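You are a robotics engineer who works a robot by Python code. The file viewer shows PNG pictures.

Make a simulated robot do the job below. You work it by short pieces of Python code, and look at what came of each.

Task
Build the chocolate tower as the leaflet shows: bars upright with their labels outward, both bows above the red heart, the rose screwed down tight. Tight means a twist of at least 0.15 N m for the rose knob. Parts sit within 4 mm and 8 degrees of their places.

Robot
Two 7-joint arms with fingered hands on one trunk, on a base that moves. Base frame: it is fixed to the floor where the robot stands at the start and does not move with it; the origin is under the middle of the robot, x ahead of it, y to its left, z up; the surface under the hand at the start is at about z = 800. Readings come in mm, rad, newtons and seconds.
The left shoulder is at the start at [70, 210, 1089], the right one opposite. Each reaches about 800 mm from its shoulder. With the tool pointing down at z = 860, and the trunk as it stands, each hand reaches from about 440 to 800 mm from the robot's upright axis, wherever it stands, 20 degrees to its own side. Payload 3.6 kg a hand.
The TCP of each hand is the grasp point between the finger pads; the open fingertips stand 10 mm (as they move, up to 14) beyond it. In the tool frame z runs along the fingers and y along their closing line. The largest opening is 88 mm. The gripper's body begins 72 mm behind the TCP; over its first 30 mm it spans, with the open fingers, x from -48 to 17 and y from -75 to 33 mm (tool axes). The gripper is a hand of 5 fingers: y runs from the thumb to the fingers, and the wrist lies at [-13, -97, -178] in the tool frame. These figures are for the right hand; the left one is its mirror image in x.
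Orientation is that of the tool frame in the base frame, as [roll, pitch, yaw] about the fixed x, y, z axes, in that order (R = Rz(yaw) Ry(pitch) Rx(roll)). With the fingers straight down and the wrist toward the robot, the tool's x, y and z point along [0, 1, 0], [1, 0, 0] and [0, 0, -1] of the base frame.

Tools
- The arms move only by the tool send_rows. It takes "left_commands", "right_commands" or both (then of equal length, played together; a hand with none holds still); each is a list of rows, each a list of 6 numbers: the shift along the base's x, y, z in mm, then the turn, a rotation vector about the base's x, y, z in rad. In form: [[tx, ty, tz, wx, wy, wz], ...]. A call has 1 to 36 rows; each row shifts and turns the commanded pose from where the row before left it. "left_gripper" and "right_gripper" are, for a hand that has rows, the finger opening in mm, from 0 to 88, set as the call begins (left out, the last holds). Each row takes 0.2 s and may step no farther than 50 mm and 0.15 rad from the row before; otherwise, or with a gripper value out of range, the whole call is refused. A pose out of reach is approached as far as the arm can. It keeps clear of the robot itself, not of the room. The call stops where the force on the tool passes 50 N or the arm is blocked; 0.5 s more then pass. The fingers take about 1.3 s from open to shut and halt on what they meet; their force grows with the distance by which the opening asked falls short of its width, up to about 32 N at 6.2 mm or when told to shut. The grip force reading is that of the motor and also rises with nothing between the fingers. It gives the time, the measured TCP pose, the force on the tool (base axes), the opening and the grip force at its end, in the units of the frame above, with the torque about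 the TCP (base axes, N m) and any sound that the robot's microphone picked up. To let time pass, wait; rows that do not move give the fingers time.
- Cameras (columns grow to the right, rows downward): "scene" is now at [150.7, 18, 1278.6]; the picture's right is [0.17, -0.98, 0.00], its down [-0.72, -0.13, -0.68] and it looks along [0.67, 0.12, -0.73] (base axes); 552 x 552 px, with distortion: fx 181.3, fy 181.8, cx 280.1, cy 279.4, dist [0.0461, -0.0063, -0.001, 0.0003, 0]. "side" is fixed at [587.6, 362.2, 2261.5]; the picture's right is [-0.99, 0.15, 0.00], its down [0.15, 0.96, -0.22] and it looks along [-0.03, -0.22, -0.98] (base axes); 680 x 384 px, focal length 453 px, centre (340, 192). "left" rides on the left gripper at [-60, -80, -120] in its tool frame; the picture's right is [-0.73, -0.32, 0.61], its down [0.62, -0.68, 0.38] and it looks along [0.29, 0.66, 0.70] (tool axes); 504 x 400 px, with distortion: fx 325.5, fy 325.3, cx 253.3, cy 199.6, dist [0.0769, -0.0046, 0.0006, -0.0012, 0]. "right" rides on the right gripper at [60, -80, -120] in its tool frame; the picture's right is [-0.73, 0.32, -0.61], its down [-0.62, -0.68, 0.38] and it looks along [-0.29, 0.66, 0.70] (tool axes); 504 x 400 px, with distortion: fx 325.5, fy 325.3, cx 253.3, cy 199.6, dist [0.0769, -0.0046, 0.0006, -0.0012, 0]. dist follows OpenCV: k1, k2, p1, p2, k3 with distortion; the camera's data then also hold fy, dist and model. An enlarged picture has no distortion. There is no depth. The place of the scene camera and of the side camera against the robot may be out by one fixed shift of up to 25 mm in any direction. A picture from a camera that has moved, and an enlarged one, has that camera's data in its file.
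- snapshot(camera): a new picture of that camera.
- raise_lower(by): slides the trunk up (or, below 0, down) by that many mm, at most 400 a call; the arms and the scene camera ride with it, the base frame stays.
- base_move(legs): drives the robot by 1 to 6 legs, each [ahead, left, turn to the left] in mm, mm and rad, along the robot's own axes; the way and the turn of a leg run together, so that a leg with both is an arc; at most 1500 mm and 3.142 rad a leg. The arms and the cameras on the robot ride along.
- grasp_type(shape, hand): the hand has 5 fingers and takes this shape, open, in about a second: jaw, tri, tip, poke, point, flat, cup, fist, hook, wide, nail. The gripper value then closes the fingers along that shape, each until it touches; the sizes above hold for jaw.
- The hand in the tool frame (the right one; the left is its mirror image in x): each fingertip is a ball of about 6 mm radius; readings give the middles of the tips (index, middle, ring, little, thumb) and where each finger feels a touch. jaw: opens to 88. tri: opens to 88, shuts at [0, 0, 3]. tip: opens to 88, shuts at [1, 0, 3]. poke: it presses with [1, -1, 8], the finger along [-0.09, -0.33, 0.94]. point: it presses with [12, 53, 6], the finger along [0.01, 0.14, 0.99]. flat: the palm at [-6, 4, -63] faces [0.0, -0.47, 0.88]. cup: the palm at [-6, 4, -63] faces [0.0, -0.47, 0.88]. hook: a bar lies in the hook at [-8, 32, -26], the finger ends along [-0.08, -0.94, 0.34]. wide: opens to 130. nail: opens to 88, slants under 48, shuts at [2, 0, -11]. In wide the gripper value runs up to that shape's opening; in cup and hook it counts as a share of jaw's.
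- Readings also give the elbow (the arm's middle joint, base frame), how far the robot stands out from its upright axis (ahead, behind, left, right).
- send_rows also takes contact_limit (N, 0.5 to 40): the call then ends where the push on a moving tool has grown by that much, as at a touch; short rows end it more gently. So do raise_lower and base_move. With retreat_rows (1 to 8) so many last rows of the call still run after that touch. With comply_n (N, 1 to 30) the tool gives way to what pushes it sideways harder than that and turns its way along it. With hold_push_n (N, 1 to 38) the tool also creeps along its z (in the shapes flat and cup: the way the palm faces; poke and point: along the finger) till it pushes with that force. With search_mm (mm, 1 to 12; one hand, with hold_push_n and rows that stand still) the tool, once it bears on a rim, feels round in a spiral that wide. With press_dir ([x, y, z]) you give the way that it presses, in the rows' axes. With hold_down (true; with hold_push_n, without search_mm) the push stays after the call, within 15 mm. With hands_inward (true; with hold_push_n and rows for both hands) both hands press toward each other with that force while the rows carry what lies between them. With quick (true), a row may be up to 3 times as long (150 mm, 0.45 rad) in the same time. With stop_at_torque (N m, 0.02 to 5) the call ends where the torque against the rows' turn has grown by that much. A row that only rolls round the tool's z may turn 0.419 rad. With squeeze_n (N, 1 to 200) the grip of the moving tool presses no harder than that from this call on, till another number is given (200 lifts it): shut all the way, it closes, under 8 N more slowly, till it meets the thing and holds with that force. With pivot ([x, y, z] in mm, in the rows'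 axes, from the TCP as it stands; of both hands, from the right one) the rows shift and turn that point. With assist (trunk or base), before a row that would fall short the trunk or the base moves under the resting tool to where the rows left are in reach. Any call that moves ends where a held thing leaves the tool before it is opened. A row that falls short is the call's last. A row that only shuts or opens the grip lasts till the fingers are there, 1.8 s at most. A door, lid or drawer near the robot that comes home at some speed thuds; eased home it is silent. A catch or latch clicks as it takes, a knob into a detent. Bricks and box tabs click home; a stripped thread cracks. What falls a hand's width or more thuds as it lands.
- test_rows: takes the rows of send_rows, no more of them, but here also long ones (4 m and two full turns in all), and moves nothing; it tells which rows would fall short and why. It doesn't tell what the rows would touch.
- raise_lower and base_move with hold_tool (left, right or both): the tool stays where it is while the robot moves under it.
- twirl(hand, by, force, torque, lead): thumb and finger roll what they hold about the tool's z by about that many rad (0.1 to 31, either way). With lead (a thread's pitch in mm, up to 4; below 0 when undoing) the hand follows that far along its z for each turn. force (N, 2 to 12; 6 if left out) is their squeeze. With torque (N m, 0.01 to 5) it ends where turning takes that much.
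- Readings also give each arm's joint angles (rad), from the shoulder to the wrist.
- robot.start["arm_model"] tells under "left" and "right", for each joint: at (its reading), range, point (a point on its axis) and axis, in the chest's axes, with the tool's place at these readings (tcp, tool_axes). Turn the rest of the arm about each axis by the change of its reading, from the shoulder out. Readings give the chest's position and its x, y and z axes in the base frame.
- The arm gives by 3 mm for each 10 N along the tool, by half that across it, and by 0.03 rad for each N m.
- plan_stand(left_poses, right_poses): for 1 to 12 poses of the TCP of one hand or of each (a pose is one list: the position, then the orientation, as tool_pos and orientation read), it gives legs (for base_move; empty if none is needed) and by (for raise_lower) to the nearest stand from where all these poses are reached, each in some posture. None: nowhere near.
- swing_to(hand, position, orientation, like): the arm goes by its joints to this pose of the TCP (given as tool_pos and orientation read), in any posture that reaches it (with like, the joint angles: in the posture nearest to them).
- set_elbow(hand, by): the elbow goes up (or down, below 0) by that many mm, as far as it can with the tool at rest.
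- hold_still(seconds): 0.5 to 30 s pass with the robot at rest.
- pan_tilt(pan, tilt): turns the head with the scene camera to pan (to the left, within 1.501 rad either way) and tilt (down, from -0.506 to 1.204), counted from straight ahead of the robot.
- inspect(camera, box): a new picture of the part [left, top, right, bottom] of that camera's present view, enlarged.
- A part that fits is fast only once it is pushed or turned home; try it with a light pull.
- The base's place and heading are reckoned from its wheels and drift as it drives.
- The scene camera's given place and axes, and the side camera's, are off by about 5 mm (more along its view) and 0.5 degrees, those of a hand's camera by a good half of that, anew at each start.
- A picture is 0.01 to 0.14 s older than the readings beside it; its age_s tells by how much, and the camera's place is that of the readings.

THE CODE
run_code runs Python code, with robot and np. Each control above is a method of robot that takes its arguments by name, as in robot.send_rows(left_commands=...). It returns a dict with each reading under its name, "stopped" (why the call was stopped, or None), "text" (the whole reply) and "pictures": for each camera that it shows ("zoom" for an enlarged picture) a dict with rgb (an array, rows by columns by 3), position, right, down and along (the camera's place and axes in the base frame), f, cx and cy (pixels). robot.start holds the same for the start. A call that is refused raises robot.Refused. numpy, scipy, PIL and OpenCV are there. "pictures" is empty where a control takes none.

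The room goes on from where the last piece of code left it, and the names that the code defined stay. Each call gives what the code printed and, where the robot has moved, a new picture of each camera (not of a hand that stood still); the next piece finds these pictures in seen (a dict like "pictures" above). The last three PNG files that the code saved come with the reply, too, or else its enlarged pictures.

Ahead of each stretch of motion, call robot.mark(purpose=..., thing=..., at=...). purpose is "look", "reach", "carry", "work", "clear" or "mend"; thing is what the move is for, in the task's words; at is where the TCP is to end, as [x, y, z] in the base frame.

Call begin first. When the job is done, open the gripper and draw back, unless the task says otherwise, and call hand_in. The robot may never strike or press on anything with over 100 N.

Request:
begin()

```text
The code runs in /workdir/runs/start0.
clock: 0.0
left_tool_pos: [467.5, 323.2, 1161.6]
left_orientation: [-3.14, 0.0, 1.569]
left_wrist_force: [-0.7, 0.6, -0.6]
left_moment: [0.01, 0.02, 0.03]
left_gripper_width: 87.8
left_gripper_force: 0.0
left_shape: jaw
left_fingertips: [[-5.1, 48.3, 2.3], [9.1, 50.5, 4.0], [22.9, 50.3, -0.1], [35.9, 47.9, -16.3], [0.4, -50.6, 1.3]]
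left_joint angles: [2.745, 1.145, -2.164, 1.841, 1.747, -1.414, 0.618]
left_elbow: [141.1, 477.0, 1216.8]
right_tool_pos: [551.1, -137.3, 1125.3]
right_orientation: [-3.141, -0.001, 1.57]
right_wrist_force: [0.6, 0.5, 0.6]
right_moment: [-0.02, 0.01, 0.02]
right_gripper_width: 87.6
right_gripper_force: 0.0
right_shape: jaw
right_fingertips: [[4.1, 48.9, 1.8], [-8.4, 49.9, 2.6], [-22.8, 49.7, -0.4], [-35.8, 48.1, -15.3], [-0.9, -49.5, 0.5]]
right_joint angles: [2.189, 0.674, -1.716, 1.682, 1.529, -1.412, 1.016]
right_elbow: [282.6, -378.6, 1235.4]
trunk travel left (down, up): [-625.0, 315.0]
robot x, y, heading: [0.4, -0.8, -0.0]
stands out: [616.0, 267.0, 554.0, 447.0]
chest position: [2.7, 1.1, 1089.8]
chest axes: [[1.0, 0.0, -0.0025], [0.0, 1.0, -0.0006], [0.0025, 0.0006, 1.0]]
head pan, tilt: [0.175, 0.822]
at 0 s; pictures: scene, right, left, side
```

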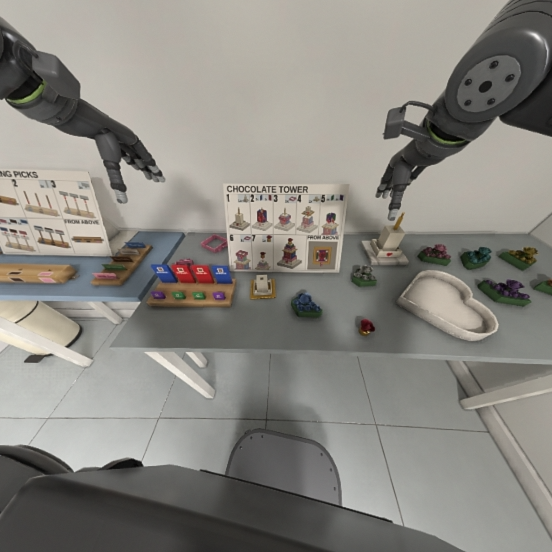

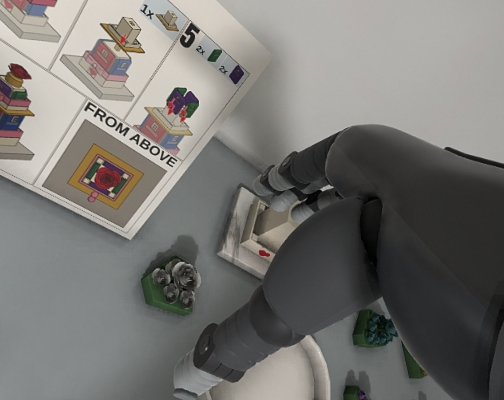

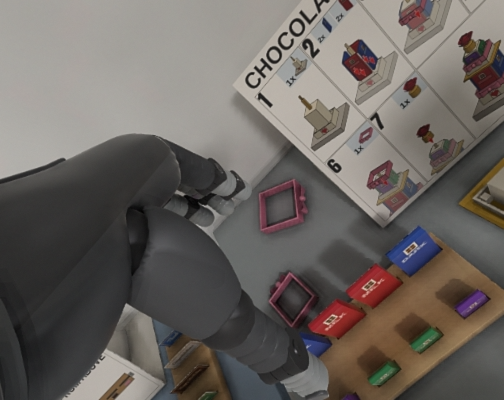

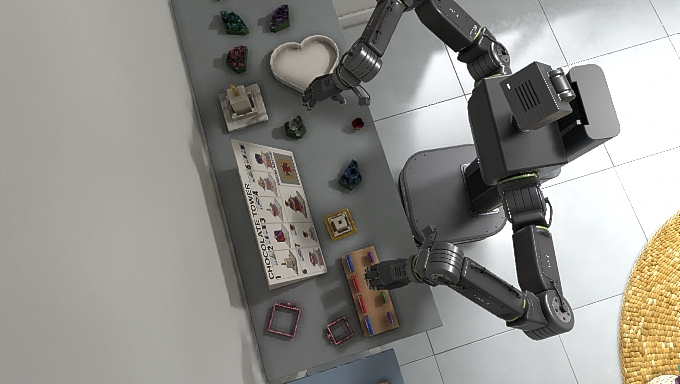

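```python
print(robot.start.keys())
for k,v in robot.start['pictures'].items():
    print(k,{a:(b if a!='rgb' else b.shape) for a,b in v.items()})
print(robot.start['arm_model'])
r=robot.inspect(camera='scene',box=[215,175,355,285])
z=r['pictures']['zoom']; print({a:(b if a!='rgb' else b.shape) for a,b in z.items()})
```

```text
dict_keys(['stopped', 'text', 'clock', 'left_tool_pos', 'left_orientation', 'left_wrist_force', 'left_moment', 'left_gripper_width', 'left_gripper_force', 'left_shape', 'left_fingertips', 'left_joint angles', 'left_elbow', 'right_tool_pos', 'right_orientation', 'right_wrist_force', 'right_moment', 'right_gripper_width', 'right_gripper_force', 'right_shape', 'right_fingertips', 'right_joint angles', 'right_elbow', 'trunk travel left (down, up)', 'robot x, y, heading', 'stands out', 'chest position', 'chest axes', 'head pan, tilt', 'pictures', 'arm_model'])
scene {'position': array([ 150.7,   18. , 1278.6]), 'right': array([ 1.736e-01, -9.848e-01,  2.000e-04]), 'down': array([-0.7234, -0.1277, -0.6785]), 'along': array([ 0.6682,  0.1177, -0.7346]), 'f': 181.3, 'cx': 280.1, 'cy': 279.4, 'fy': 181.8, 'dist': array([ 0.0461, -0.0063, -0.001 ,  0.0003,  0.    ]), 'model': 'radial', 'age_s': 0.116, 'rgb': (552, 552, 3)}
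right {'position': array([ 472.3,  -77.7, 1246. ]), 'right': array([ 0.3238, -0.7257,  0.6071]), 'down': array([-0.6818, -0.6238, -0.3821]), 'along': array([ 0.6559, -0.2902, -0.6968]), 'f': 325.5, 'cx': 253.3, 'cy': 199.6, 'fy': 325.3, 'dist': array([ 0.0769, -0.0046,  0.0006, -0.0012,  0.    ]), 'model': 'radial', 'age_s': 0.104, 'rgb': (400, 504, 3)}
left {'position': array([ 387.9,  263.8, 1281.2]), 'right': array([-0.3243, -0.726 , -0.6064]), 'down': array([-0.6816,  0.6239, -0.3825]), 'along': array([ 0.656 ,  0.2892, -0.6971]), 'f': 325.5, 'cx': 253.3, 'cy': 199.6, 'fy': 325.3, 'dist': array([ 0.0769, -0.0046,  0.0006, -0.0012,  0.    ]), 'model': 'radial', 'age_s': 0.116, 'rgb': (400, 504, 3)}
side {'position': array([ 587.6,  362.2, 2261.5]), 'right': array([-0.9884,  0.152 ,  0.    ]), 'down': array([ 0.1483,  0.9644, -0.2191]), 'along': array([-0.0333, -0.2166, -0.9757]), 'f': 453.2, 'cx': 340.0, 'cy': 192.0, 'age_s': 0.117, 'rgb': (384, 680, 3)}
{'left': {'at': [2.7454, 1.14459, -2.16508, 1.8408, 1.7476, -1.41354, 0.61785], 'range': [[-1.15192, 2.96706], [-0.40143, 2.56563], [-2.56563, 2.56563], [0.03491, 2.51327], [-2.86234, 2.86234], [-1.41372, 1.41372], [-3.00197, 3.00197]], 'point': [[67.3, 141.7, 0.4], [67.3, 209.6, 0.4], [81.9, 293.4, 35.6], [139.5, 478.8, 131.8], [218.7, 448.3, 180.0], [364.2, 334.8, 251.7], [397.5, 334.7, 207.9]], 'axis': [[0.0, -1.0, -0.0006], [-0.9235, -0.0002, 0.3837], [-0.1586, -0.9103, -0.3824], [0.5696, 0.232, -0.7885], [-0.735, 0.5733, -0.3622], [-0.4624, -0.8144, -0.3506], [-0.6049, 0.0007, 0.7963]], 'slides': [False, False, False, False, False, False, False], 'tcp': [461.8, 322.1, 74.3], 'tool_axes': [[0.0014, 1.0, 0.0002], [1.0, -0.0014, 0.0039], [0.0039, 0.0002, -1.0]]}, 'right': {'at': [2.18899, 0.673, -1.71583, 1.68285, 1.52943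, -1.41197, 1.01543], 'range': [[-1.15192, 2.96706], [-0.40143, 2.56563], [-2.56563, 2.56563], [0.03491, 2.51327], [-2.86234, 2.86234], [-1.41372, 1.41372], [-3.00197, 3.00197]], 'point': [[67.3, -143.1, 0.2], [67.3, -211.0, 0.2], [125.9, -268.4, 42.0], [279.5, -379.8, 146.6], [347.5, -317.2, 178.2], [448.7, -151.1, 215.6], [481.9, -151.1, 171.8]], 'axis': [[0.0, -1.0, -0.0006], [0.5815, 0.0005, -0.8135], [0.6361, -0.6236, 0.4543], [-0.5021, 0.1125, 0.8575], [0.511, 0.8385, 0.1893], [0.6763, -0.5281, 0.5136], [0.6047, -0.0002, -0.7964]], 'slides': [False, False, False, False, False, False, False], 'tcp': [546.2, -138.5, 38.2], 'tool_axes': [[0.0009, 1.0, 0.0004], [1.0, -0.0009, 0.0036], [0.0036, 0.0004, -1.0]]}}
{'position': array([ 150.7,   18. , 1278.6]), 'right': array([ 1.736e-01, -9.848e-01,  2.000e-04]), 'down': array([-0.7234, -0.1277, -0.6785]), 'along': array([ 0.6682,  0.1177, -0.7346]), 'f': 719.6, 'cx': 257.0, 'cy': 468.1, 'age_s': 0.116, 'rgb': (552, 552, 3)}
at 0 s; pictures: 002_zoom.png
```

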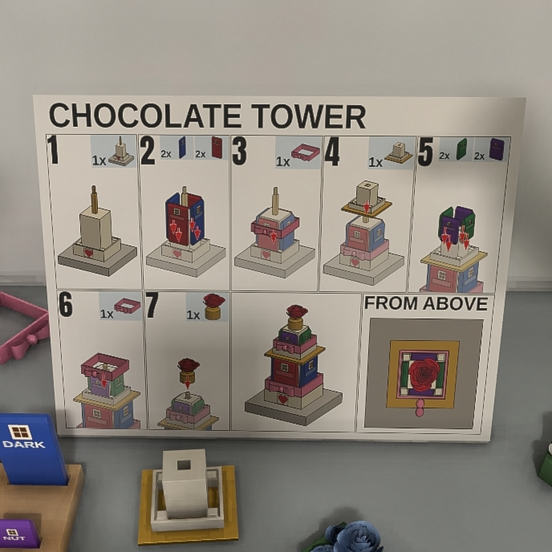

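```python
from PIL import Image
import cv2
def save(name,rgb,scale=1):
    im=Image.fromarray(rgb.astype(np.uint8))
    if scale!=1: im=im.resize((int(im.width*scale),int(im.height*scale)),Image.LANCZOS)
    im.save(name)
def zoom(cam,box,name=None,scale=1):
    z=robot.inspect(camera=cam,box=box)['pictures']['zoom']
    if name: save(name,z['rgb'],scale)
    return z
a=zoom('scene',[222,190,282,240],'a.png',1.6)
b=zoom('scene',[270,190,345,240],'b.png',1.6)
c=zoom('scene',[265,228,345,275],'c.png',1.6)
```

```text
at 0 s; pictures: a.png, b.png, c.png
```

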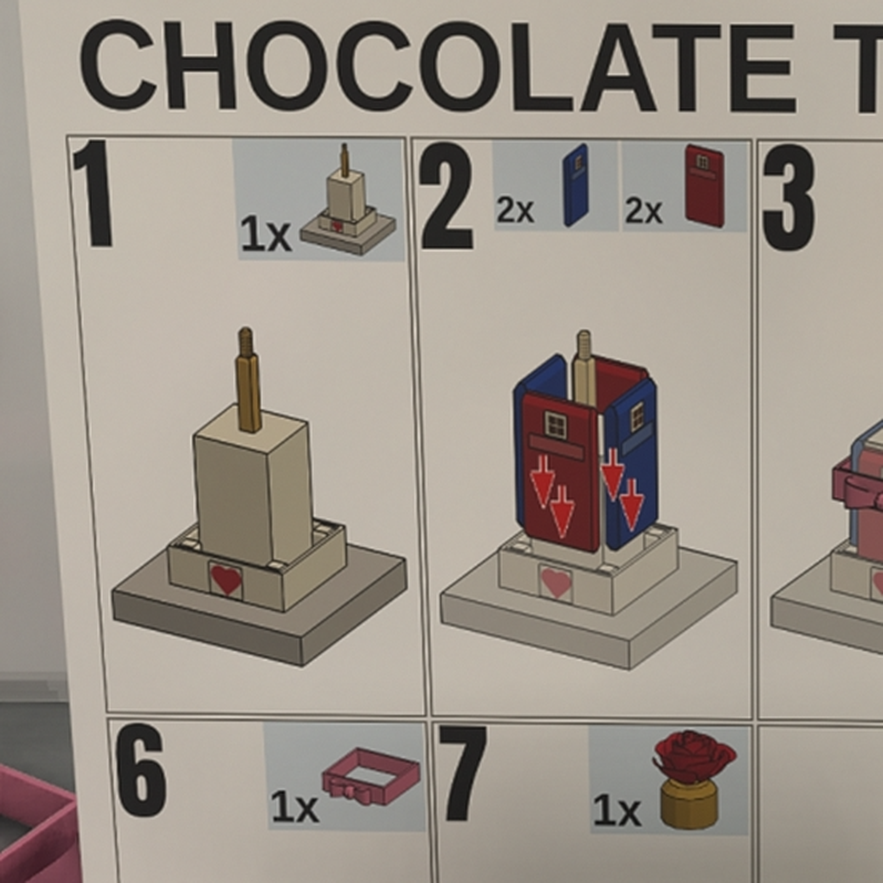

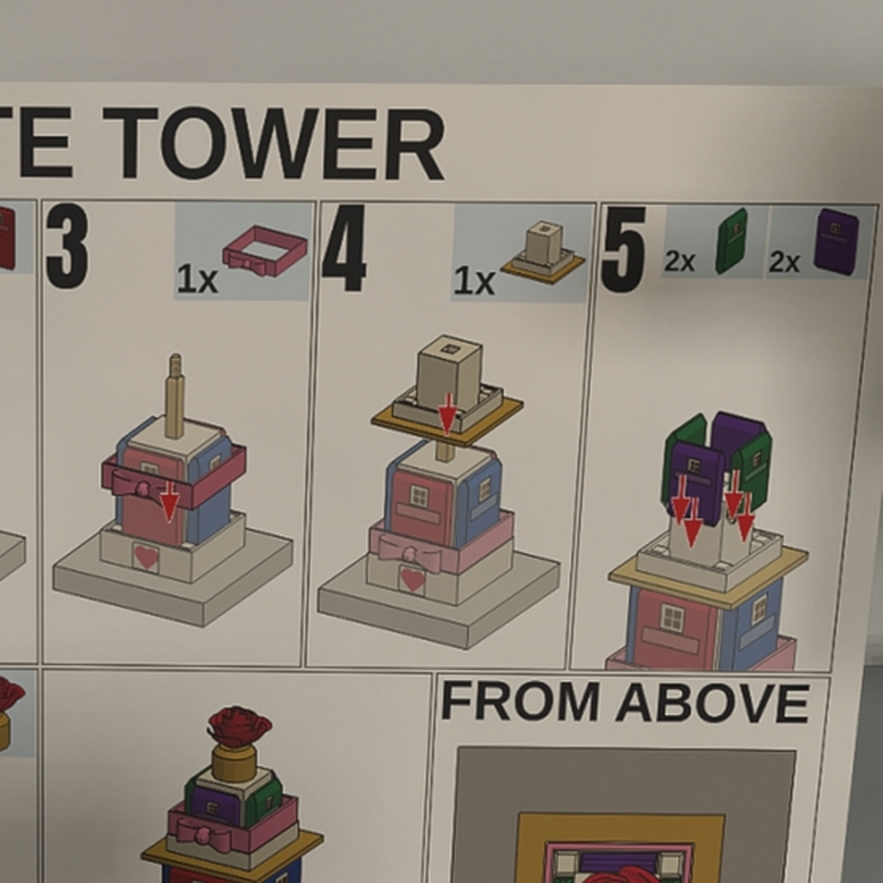

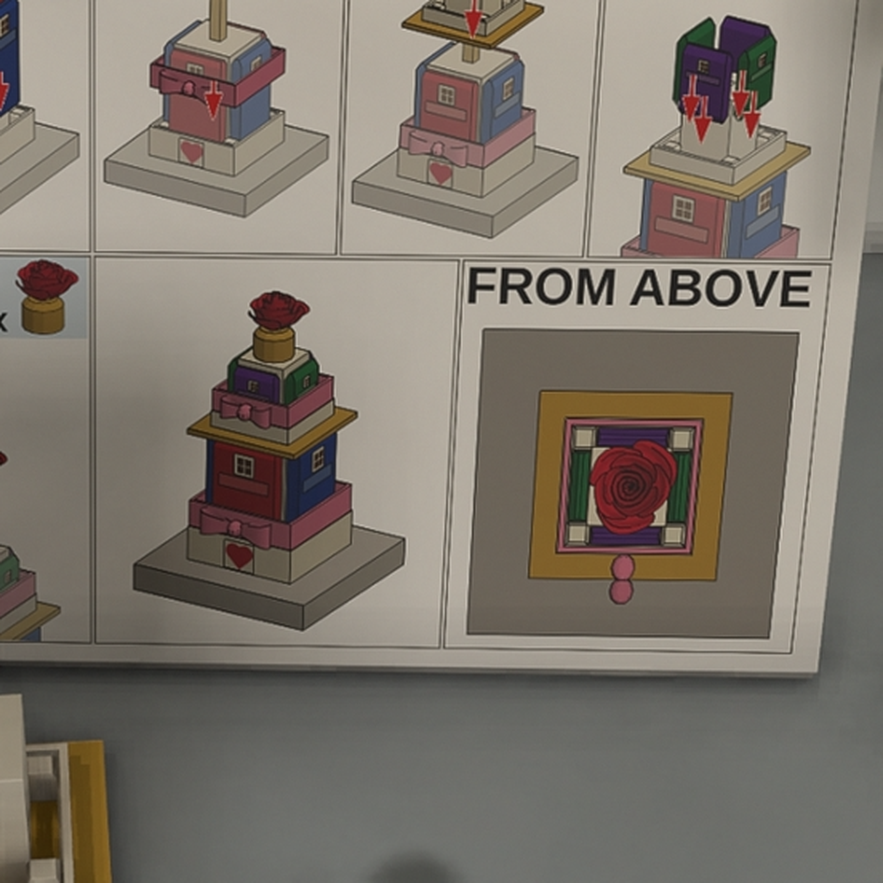

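```python
a=zoom('scene',[140,220,250,320],'a.png',1.7)
b=zoom('scene',[350,205,420,275],'b.png',1.7)
c=zoom('scene',[235,255,395,350],'c.png',1.7)
```

```text
at 0 s; pictures: a.png, b.png, c.png
```

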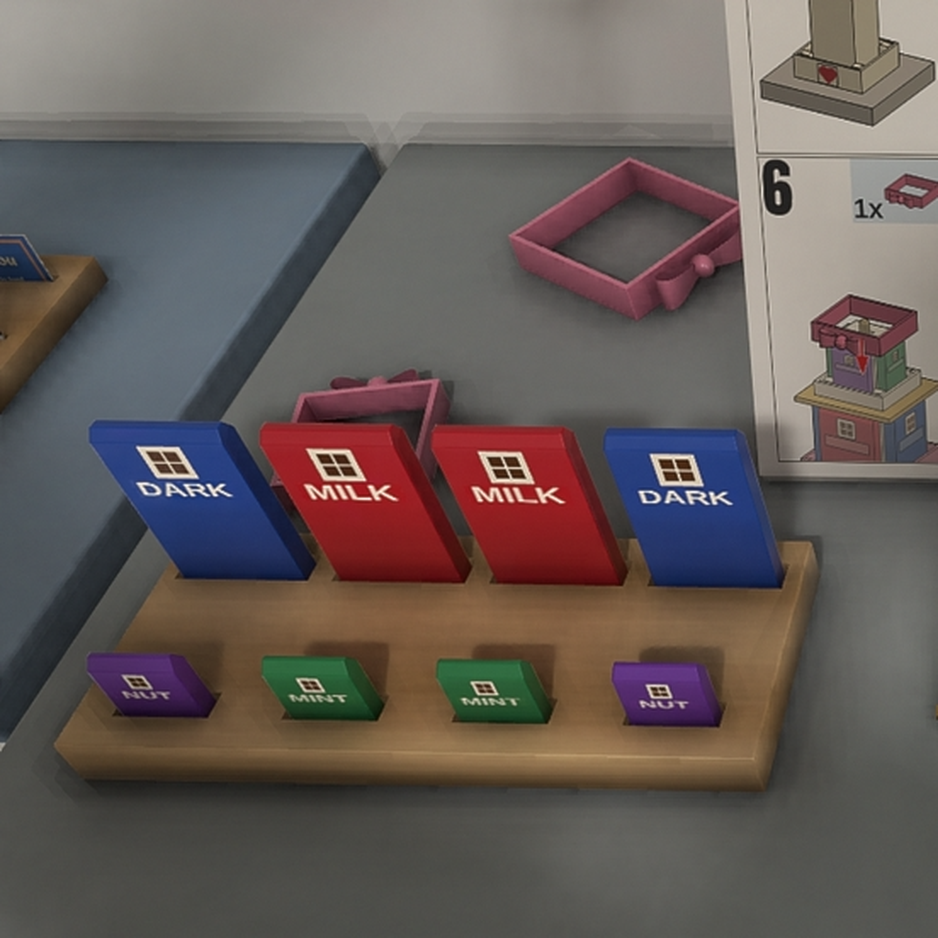

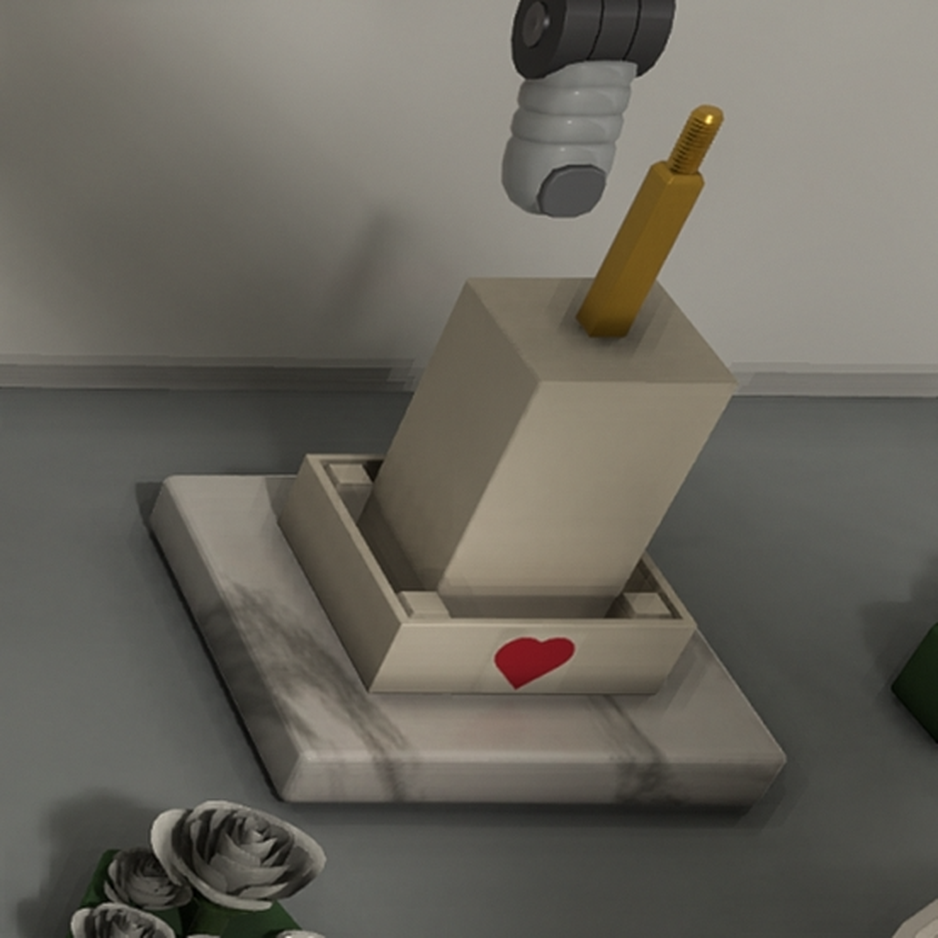

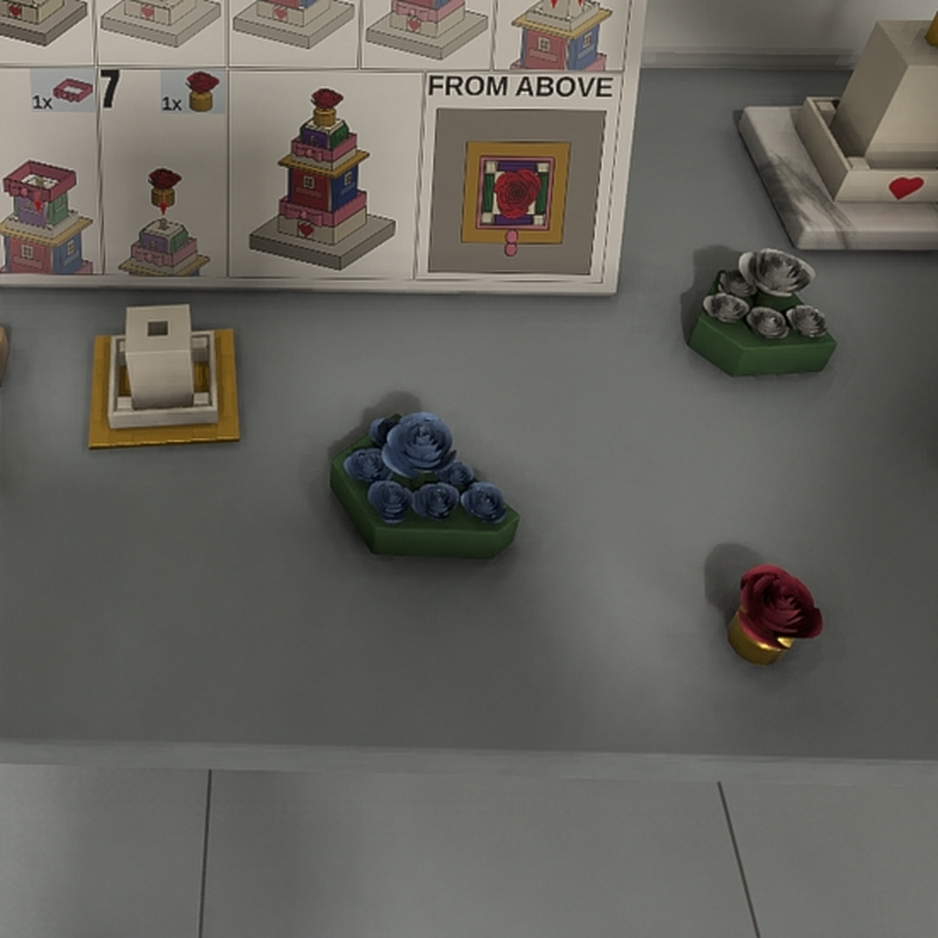

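```python
sa=zoom('side',[255,235,410,350],'a.png',1.6)
sb=zoom('side',[205,70,285,140],'b.png',1.6)
sc=zoom('side',[300,105,390,250],'c.png',1.6)
```

```text
at 0 s; pictures: a.png, b.png, c.png
```

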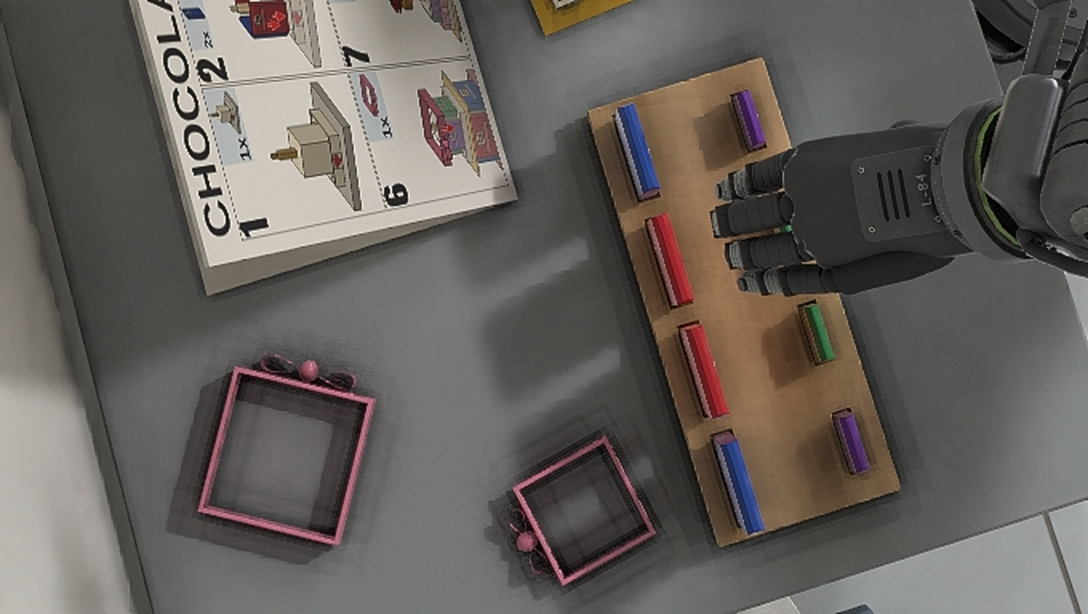

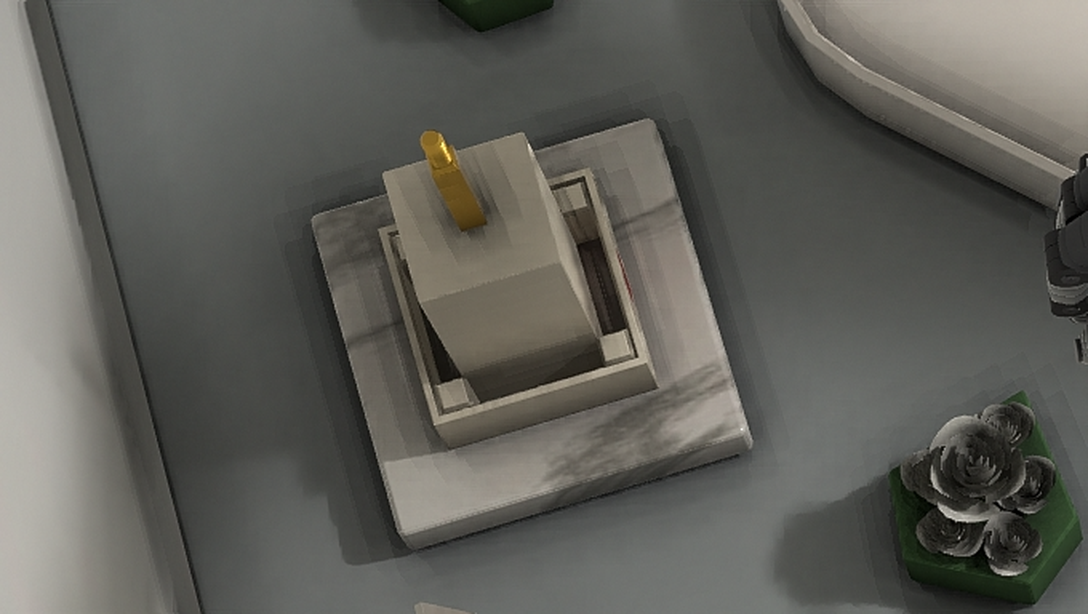

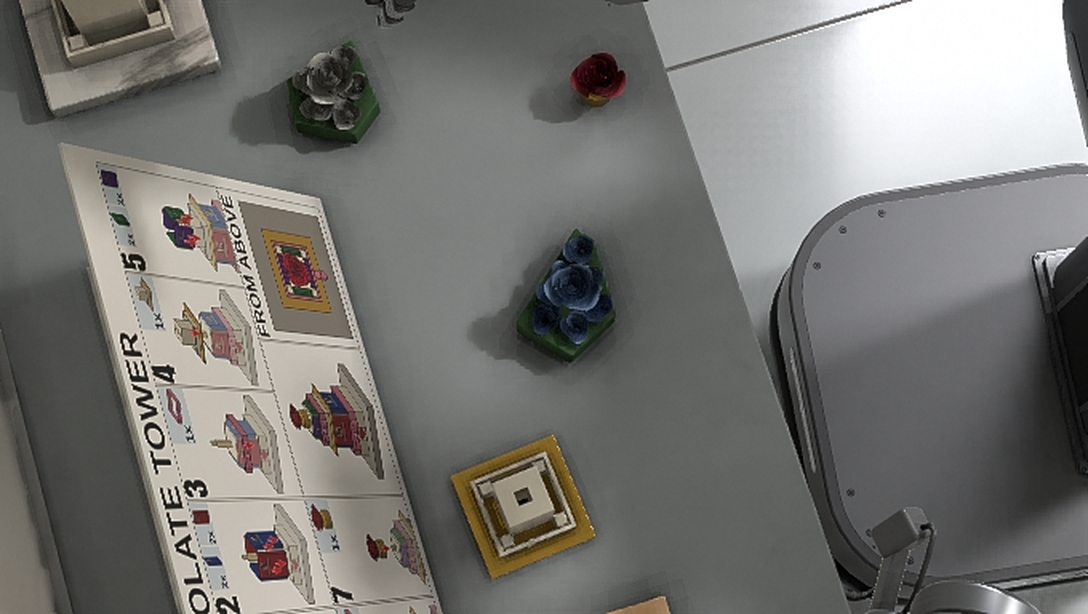

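```python
from scipy.spatial.transform import Rotation as Rot
from scipy.optimize import least_squares
np.set_printoptions(precision=1,suppress=True,linewidth=150)
def ray(p,u,v,s=1):
    # u,v in the picture shown at scale s
    u=(u+0.5)/s-0.5; v=(v+0.5)/s-0.5
    f=p['f']; fy=p.get('fy',f)
    if 'dist' in p and p['dist'] is not None:
        K=np.array([[f,0,p['cx']],[0,fy,p['cy']],[0,0,1.]])
        x,y=cv2.undistortPoints(np.array([[[u,v]]],float),K,np.array(p['dist'],float))[0,0]
    else:
        x=(u-p['cx'])/f; y=(v-p['cy'])/fy
    d=x*np.array(p['right'])+y*np.array(p['down'])+np.array(p['along'])
    return np.array(p['position'],float),d/np.linalg.norm(d)
def onz(p,u,v,z,s=1):
    o,d=ray(p,u,v,s); return o+d*(z-o[2])/d[2]
def tri(*rays):
    A=np.zeros((3,3));b=np.zeros(3)
    for o,d in rays:
        M=np.eye(3)-np.outer(d,d);A+=M;b+=M@o
    P=np.linalg.solve(A,b)
    return P,[round(float(np.linalg.norm((np.eye(3)-np.outer(d,d))@(P-o))),1) for o,d in rays]
def proj(p,P,s=1):
    P=np.atleast_2d(np.array(P,float))-np.array(p['position'])
    x=P@np.array(p['right']);y=P@np.array(p['down']);z=P@np.array(p['along'])
    x=x/z;y=y/z
    if 'dist' in p and p['dist'] is not None:
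        k1,k2,p1,p2,k3=p['dist'];r2=x*x+y*y;R=1+k1*r2+k2*r2**2+k3*r2**3
        x,y=x*R+2*p1*x*y+p2*(r2+2*x*x),y*R+p1*(r2+2*y*y)+2*p2*x*y
    u=p['f']*x+p['cx'];v=p.get('fy',p['f'])*y+p['cy']
    return np.stack([(u+0.5)*s-0.5,(v+0.5)*s-0.5],1)
Z={}
Z['sc_rack']=a;Z['sc_base']=b;Z['sc_mid']=c;Z['si_rack']=sa;Z['si_base']=sb;Z['si_mid']=sc
Z['l_rack']=zoom('left',[290,215,504,400],'a.png',2)
Z['l_rings']=zoom('left',[225,165,375,340],'b.png',2)
Z['r_base']=zoom('right',[130,165,330,325],'c.png',2)
for k in ['l_rack','l_rings','r_base']: print(Z[k]['rgb'].shape,Z[k]['f'])
```

```text
(396, 504, 3) 714.4
(396, 504, 3) 744.4
(396, 504, 3) 812.4
at 0 s; pictures: a.png, b.png, c.png
```

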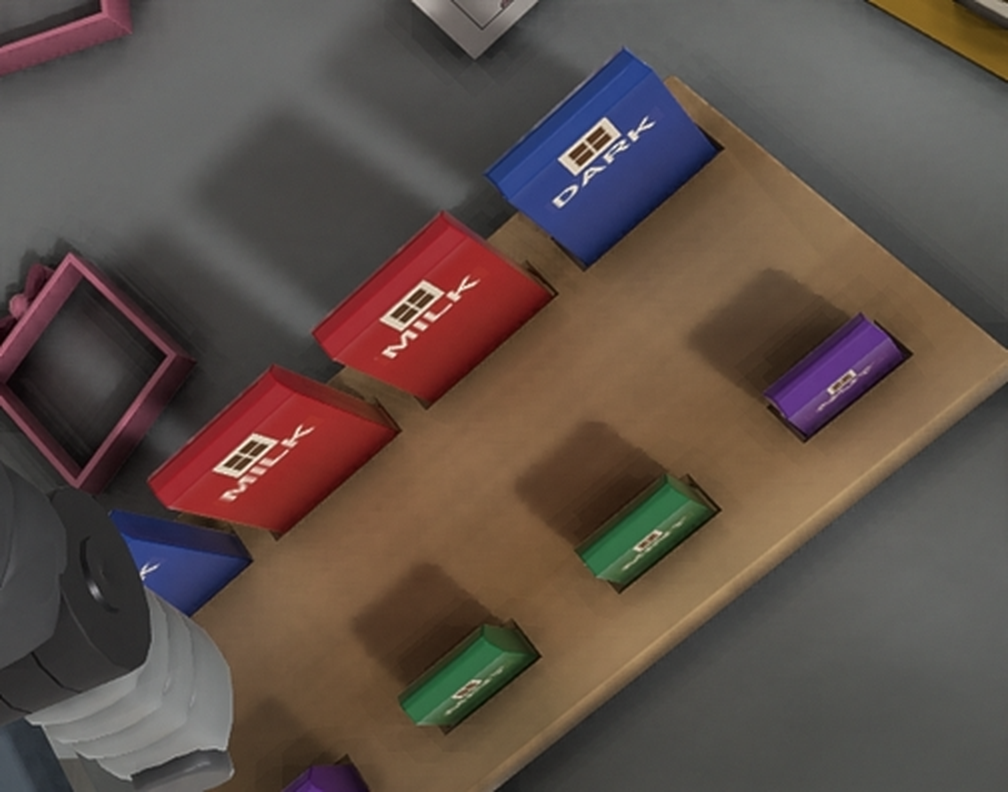

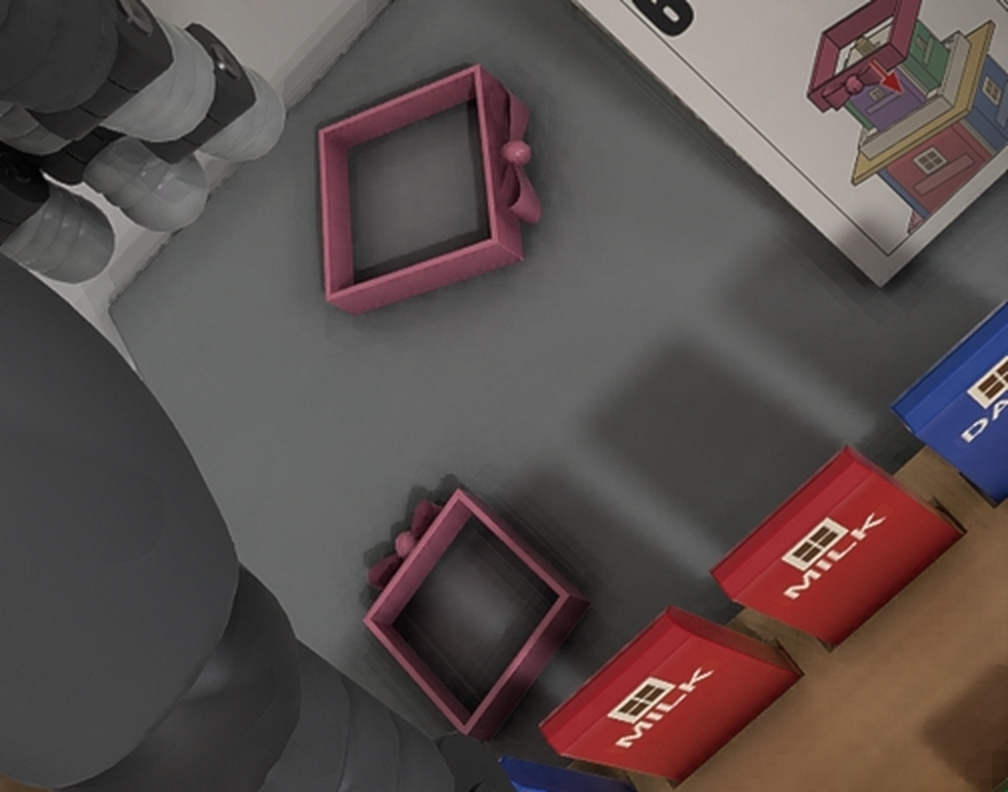

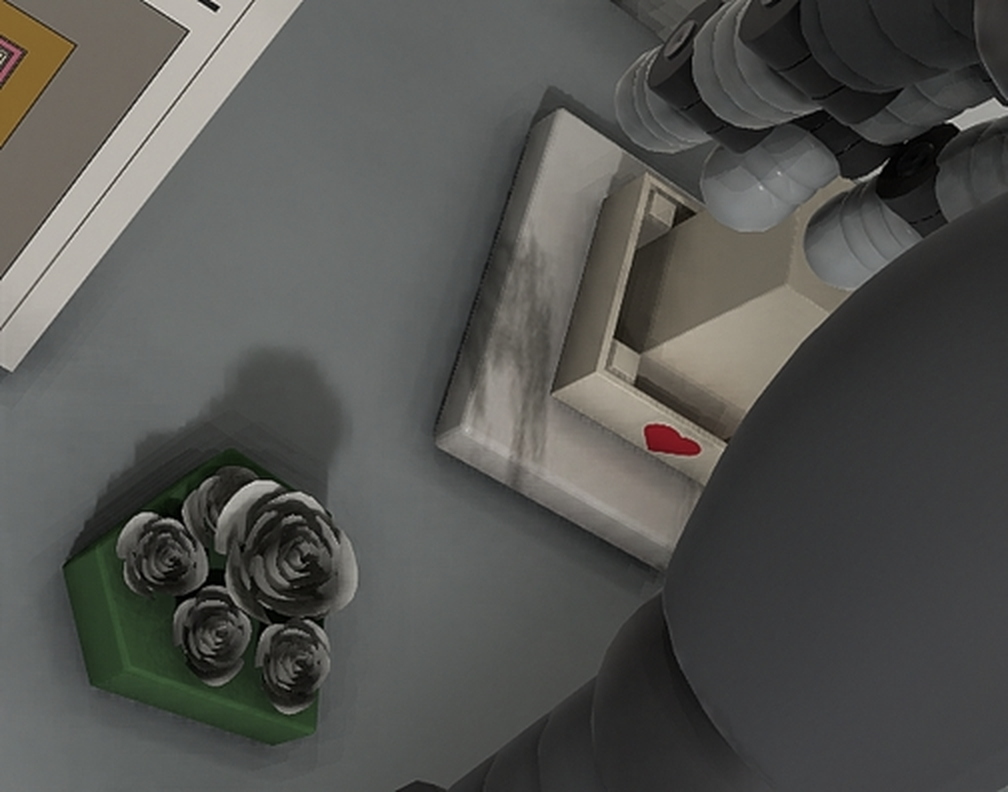

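```python
S={'sc_rack':1.7,'sc_base':1.7,'sc_mid':1.7,'si_rack':1.6,'si_base':1.6,'si_mid':1.6,'l_rack':2,'l_rings':2,'r_base':2}
F={
'ringB_nearR':{'si_rack':(375,399),'l_rings':(499,240),'sc_rack':(632,290)},
'ringB_nearL':{'si_rack':(338,545),'l_rings':(328,303),'sc_rack':(509,237)},
'ringB_farL':{'si_rack':(198,511),'l_rings':(319,131),'sc_rack':(630,158)},
'ringB_farR':{'si_rack':(236,367),'l_rings':(479,66)},
'ringS_farR':{'si_rack':(513,489),'l_rings':(459,489),'sc_rack':(441,380)},
'ringS_farL':{'si_rack':(563,586),'l_rings':(364,620),'sc_rack':(299,395)},
'ringS_nearR':{'si_rack':(605,436),'l_rings':(568,597)},
'ringS_nearL':{'si_rack':(655,533),'l_rings':(467,735)},
'tray_FL':{'sc_base':(402,621),'si_base':(644,362),'r_base':(601,372)},
'tray_BL':{'sc_base':(307,455),'si_base':(433,423),'r_base':(647,171)},
'tray_FR':{'sc_base':(696,626),'si_base':(591,168)},
'trayb_FL':{'sc_base':(369,691),'si_base':(658,388),'r_base':(552,393)},
'core_FL':{'sc_base':(540,379),'si_base':(557,261),'r_base':(788,283)},
'core_FR':{'sc_base':(737,384),'si_base':(524,132)},
'core_BL':{'sc_base':(468,279),'si_base':(421,302)},
'rodtip':{'sc_base':(709,110),'si_base':(431,138)},
'slab_FL':{'sc_base':(280,798),'si_base':(752,450),'r_base':(436,444)},
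'leaf_L':{'si_rack':(518,200),'l_rings':(882,287),'sc_rack':(759,478),'l_rack':(475,57)},
'leaf_R':{'si_mid':(320,198),'sc_mid':(616,294),'r_base':(12,372)},
'rack_BR':{'si_rack':(588,111),'l_rack':(672,76),'sc_rack':(813,542)},
}
for k,f in F.items():
    rs=[ray(Z[c],*uv,S[c]) for c,uv in f.items()]
    P,e=tri(*rs)
    r2=[ray(Z[c],*uv,S[c]) for c,uv in f.items() if c[0]=='s']
    s=''
    if len(r2)==2: s=tri(*r2)
    print(k,P,e,' scene+side:',s)
```

```text
ringB_nearR [717.2 394.5 803. ] [3.6, 10.5, 9.5]  scene+side: (array([713.9, 394.7, 796. ]), [4.0, 4.0])
ringB_nearL [747.8 473.  802.5] [4.2, 9.9, 10.1]  scene+side: (array([745.2, 473.4, 795.3]), [5.2, 5.2])
ringB_farL [825.2 441.7 803.4] [3.9, 10.8, 11.1]  scene+side: (array([823.3, 442.7, 794.5]), [5.4, 5.4])
ringB_farR [790.7 361.3 822.7] [0.4, 0.4]  scene+side: 
ringS_farR [644.6 457.9 796.8] [4.2, 9.4, 8.6]  scene+side: (array([641. , 457.4, 791.6]), [4.3, 4.3])
ringS_farL [623.3 515.8 797.6] [4.5, 9.5, 9.1]  scene+side: (array([619.7, 515.2, 792.3]), [4.8, 4.8])
ringS_nearR [585.6 432.1 821.5] [1.0, 1.0]  scene+side: 
ringS_nearL [566.3 488.5 819.9] [0.0, 0.0]  scene+side: 
tray_FL [ 778.  -270.6  831.4] [8.7, 4.4, 7.9]  scene+side: (array([ 775.9, -269.8,  827.2]), [5.5, 5.5])
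tray_BL [ 860.1 -256.1  832.7] [9.6, 5.3, 8.6]  scene+side: (array([ 858.6, -256.9,  826.5]), [6.1, 6.1])
tray_FR [ 787.6 -353.   827.6] [5.4, 5.4]  scene+side: (array([ 787.6, -353. ,  827.6]), [5.4, 5.4])
trayb_FL [ 777.3 -270.2  805.4] [8.1, 4.7, 7.5]  scene+side: (array([ 775. , -269.8,  801.5]), [5.3, 5.3])
core_FL [ 795.2 -282.4  904.3] [9.5, 4.1, 8.5]  scene+side: (array([ 793.9, -282.2,  898.6]), [5.6, 5.6])
core_FR [ 800.8 -335.   898.5] [5.8, 5.8]  scene+side: (array([ 800.8, -335. ,  898.5]), [5.8, 5.8])
core_BL [ 844.9 -273.7  898.2] [5.8, 5.8]  scene+side: (array([ 844.9, -273.7,  898.2]), [5.8, 5.8])
rodtip [ 823.3 -303.8  963.8] [6.0, 6.0]  scene+side: (array([ 823.3, -303.8,  963.8]), [6.0, 6.0])
slab_FL [ 746.1 -247.4  785.7] [8.0, 4.6, 6.9]  scene+side: (array([ 743.5, -246.1,  783.2]), [5.4, 5.4])
leaf_L [619.4 293.  788.5] [4.0, 6.0, 11.5, 6.9]  scene+side: (array([614. , 293.9, 782.4]), [5.1, 5.1])
leaf_R [ 680.1 -123.9  785.1] [6.2, 6.7, 6.2]  scene+side: (array([ 677. , -124.4,  783.4]), [5.5, 5.5])
rack_BR [568.4 248.5 803.3] [3.4, 7.3, 7.6]  scene+side: (array([564.9, 248.7, 800.7]), [4.5, 4.5])
at 0 s; pictures: none, as the robot has not moved
```

```python
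def adj(p,dt,dr):
    q=dict(p);R=Rot.from_rotvec(dr).as_matrix()
    q['position']=np.array(p['position'])+dt
    for k in ['right','down','along']: q[k]=R@np.array(p[k])
    return q
cams=['sc','si','l','r']
names=list(F)
P0=np.array([tri(*[ray(Z[c],*uv,S[c]) for c,uv in F[k].items()])[0] for k in names])
def res(x):
    C=x[:24].reshape(4,6);P=x[24:].reshape(-1,3);out=[]
    for i,k in enumerate(names):
        for c,uv in F[k].items():
            j=cams.index(c.split('_')[0])
            q=adj(Z[c],C[j,:3],C[j,3:]/1000)
            d=np.linalg.norm(P[i]-q['position'])
            out+=list((proj(q,P[i],S[c])[0]-uv)/S[c]/q['f']*d/0.7)
    out+=list(C[0,:3]/15)+list(C[1,:3]/15)+list(C[2,:3]/2)+list(C[3,:3]/2)
    out+=list(C[0,3:]/6)+list(C[1,3:]/6)+list(C[2,3:]/3.5)+list(C[3,3:]/3.5)
    g=lambda n:P[names.index(n)]
    for a_,b_ in [('leaf_L','leaf_R'),('ringB_nearR','ringB_nearL'),('ringB_nearR','ringB_farL'),('ringB_nearR','ringB_farR'),('tray_FL','tray_BL'),('tray_FL','tray_FR'),('core_FL','core_FR'),('core_FL','core_BL'),('ringS_farR','ringS_farL'),('ringS_farR','ringS_nearL'),('ringS_farR','ringS_nearR')]:
        out.append((g(a_)[2]-g(b_)[2])/0.7)
    return np.array(out)
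sol=least_squares(res,np.r_[np.zeros(24),P0.ravel()])
C=sol.x[:24].reshape(4,6);print(C, sol.cost)
for k,p in zip(names,sol.x[24:].reshape(-1,3)):print(k,p)
```

```text
[[ 5.5 -2.2 17.9  3.3 -4.2 -5.7]
 [ 0.6  0.7  0.3 -0.1  0.5 -0.6]
 [-0.6 -0.5  0.3  0.7  0.1 -0.1]
 [ 0.5  0.5 -0.6 -0.2 -0.   1.5]] 16.762434323986316
ringB_nearR [714.8 390.8 822.6]
ringB_nearL [745.  468.  822.6]
ringB_farL [821.7 437.3 822.5]
ringB_farR [790.6 361.5 822.5]
ringS_farR [642.7 452.7 818.7]
ringS_farL [622.3 509.9 818.8]
ringS_nearR [585.9 432.9 818.8]
ringS_nearL [566.2 489.2 818.7]
tray_FL [ 771.6 -264.4  852.5]
tray_BL [ 853.  -251.2  852.3]
tray_FR [ 782.8 -346.   852.6]
trayb_FL [ 770.8 -263.9  827.4]
core_FL [ 789.1 -276.8  922.4]
core_FR [ 795.7 -328.4  922.4]
core_BL [ 839.4 -268.4  922.4]
rodtip [ 817.9 -298.   986.5]
slab_FL [ 739.9 -241.   809.1]
leaf_L [615.9 291.3 808.7]
leaf_R [ 675.7 -120.7  808.9]
rack_BR [567.4 247.7 824.9]
at 0 s; pictures: none, as the robot has not moved
```

```python
def fix(p,cam):
    j={'scene':0,'side':1,'left':2,'right':3}[cam]
    return adj(p,C[j,:3],C[j,3:]/1000)
Z['l_bar']=zoom('left',[380,220,450,285],'a.png',2)
Z['l_small']=zoom('left',[445,275,504,330],'b.png',2)
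Z['sc_plate']=zoom('scene',[240,265,285,305],'c.png',1.7)
S.update(l_bar=2,l_small=2,sc_plate=1.7)
```

```text
at 0 s; pictures: a.png, b.png, c.png
```

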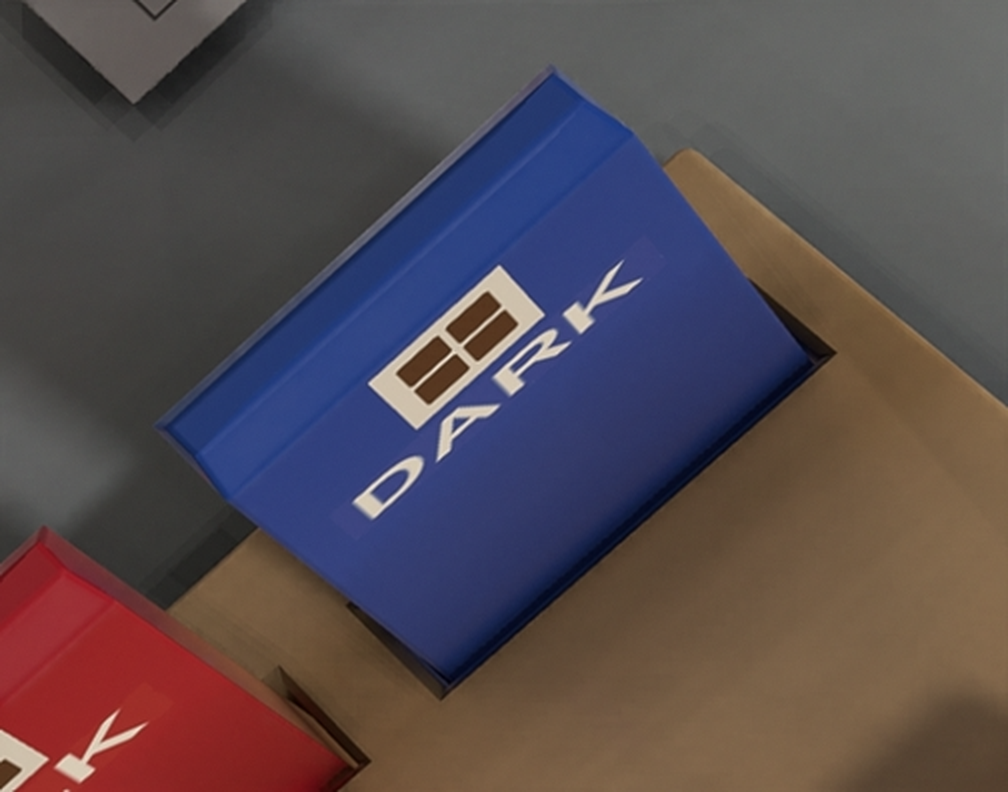

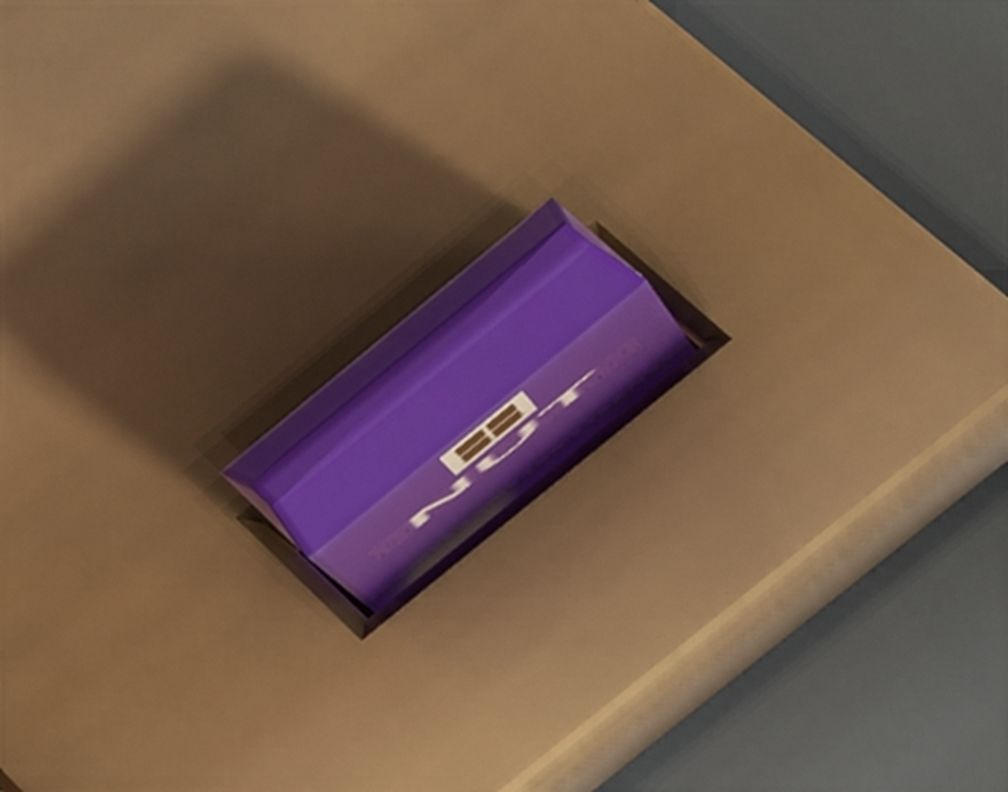

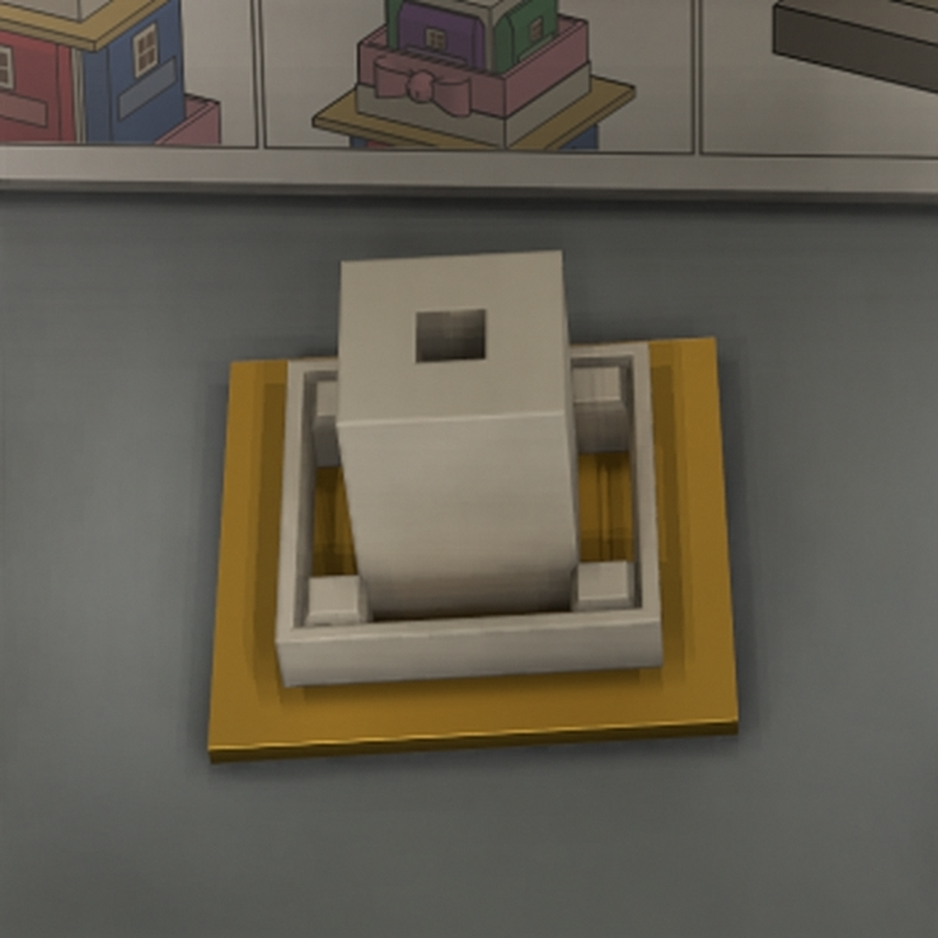

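```python
Z['si_plate']=zoom('side',[320,203,364,245],'a.png',1.6)
Z['sc_rose']=zoom('scene',[350,310,385,342],'b.png',1.7)
Z['sc_67']=zoom('scene',[226,233,278,273],'c.png',1.7)
S.update(si_plate=1.6,sc_rose=1.7,sc_67=1.7)
```

```text
at 0 s; pictures: a.png, b.png, c.png
```

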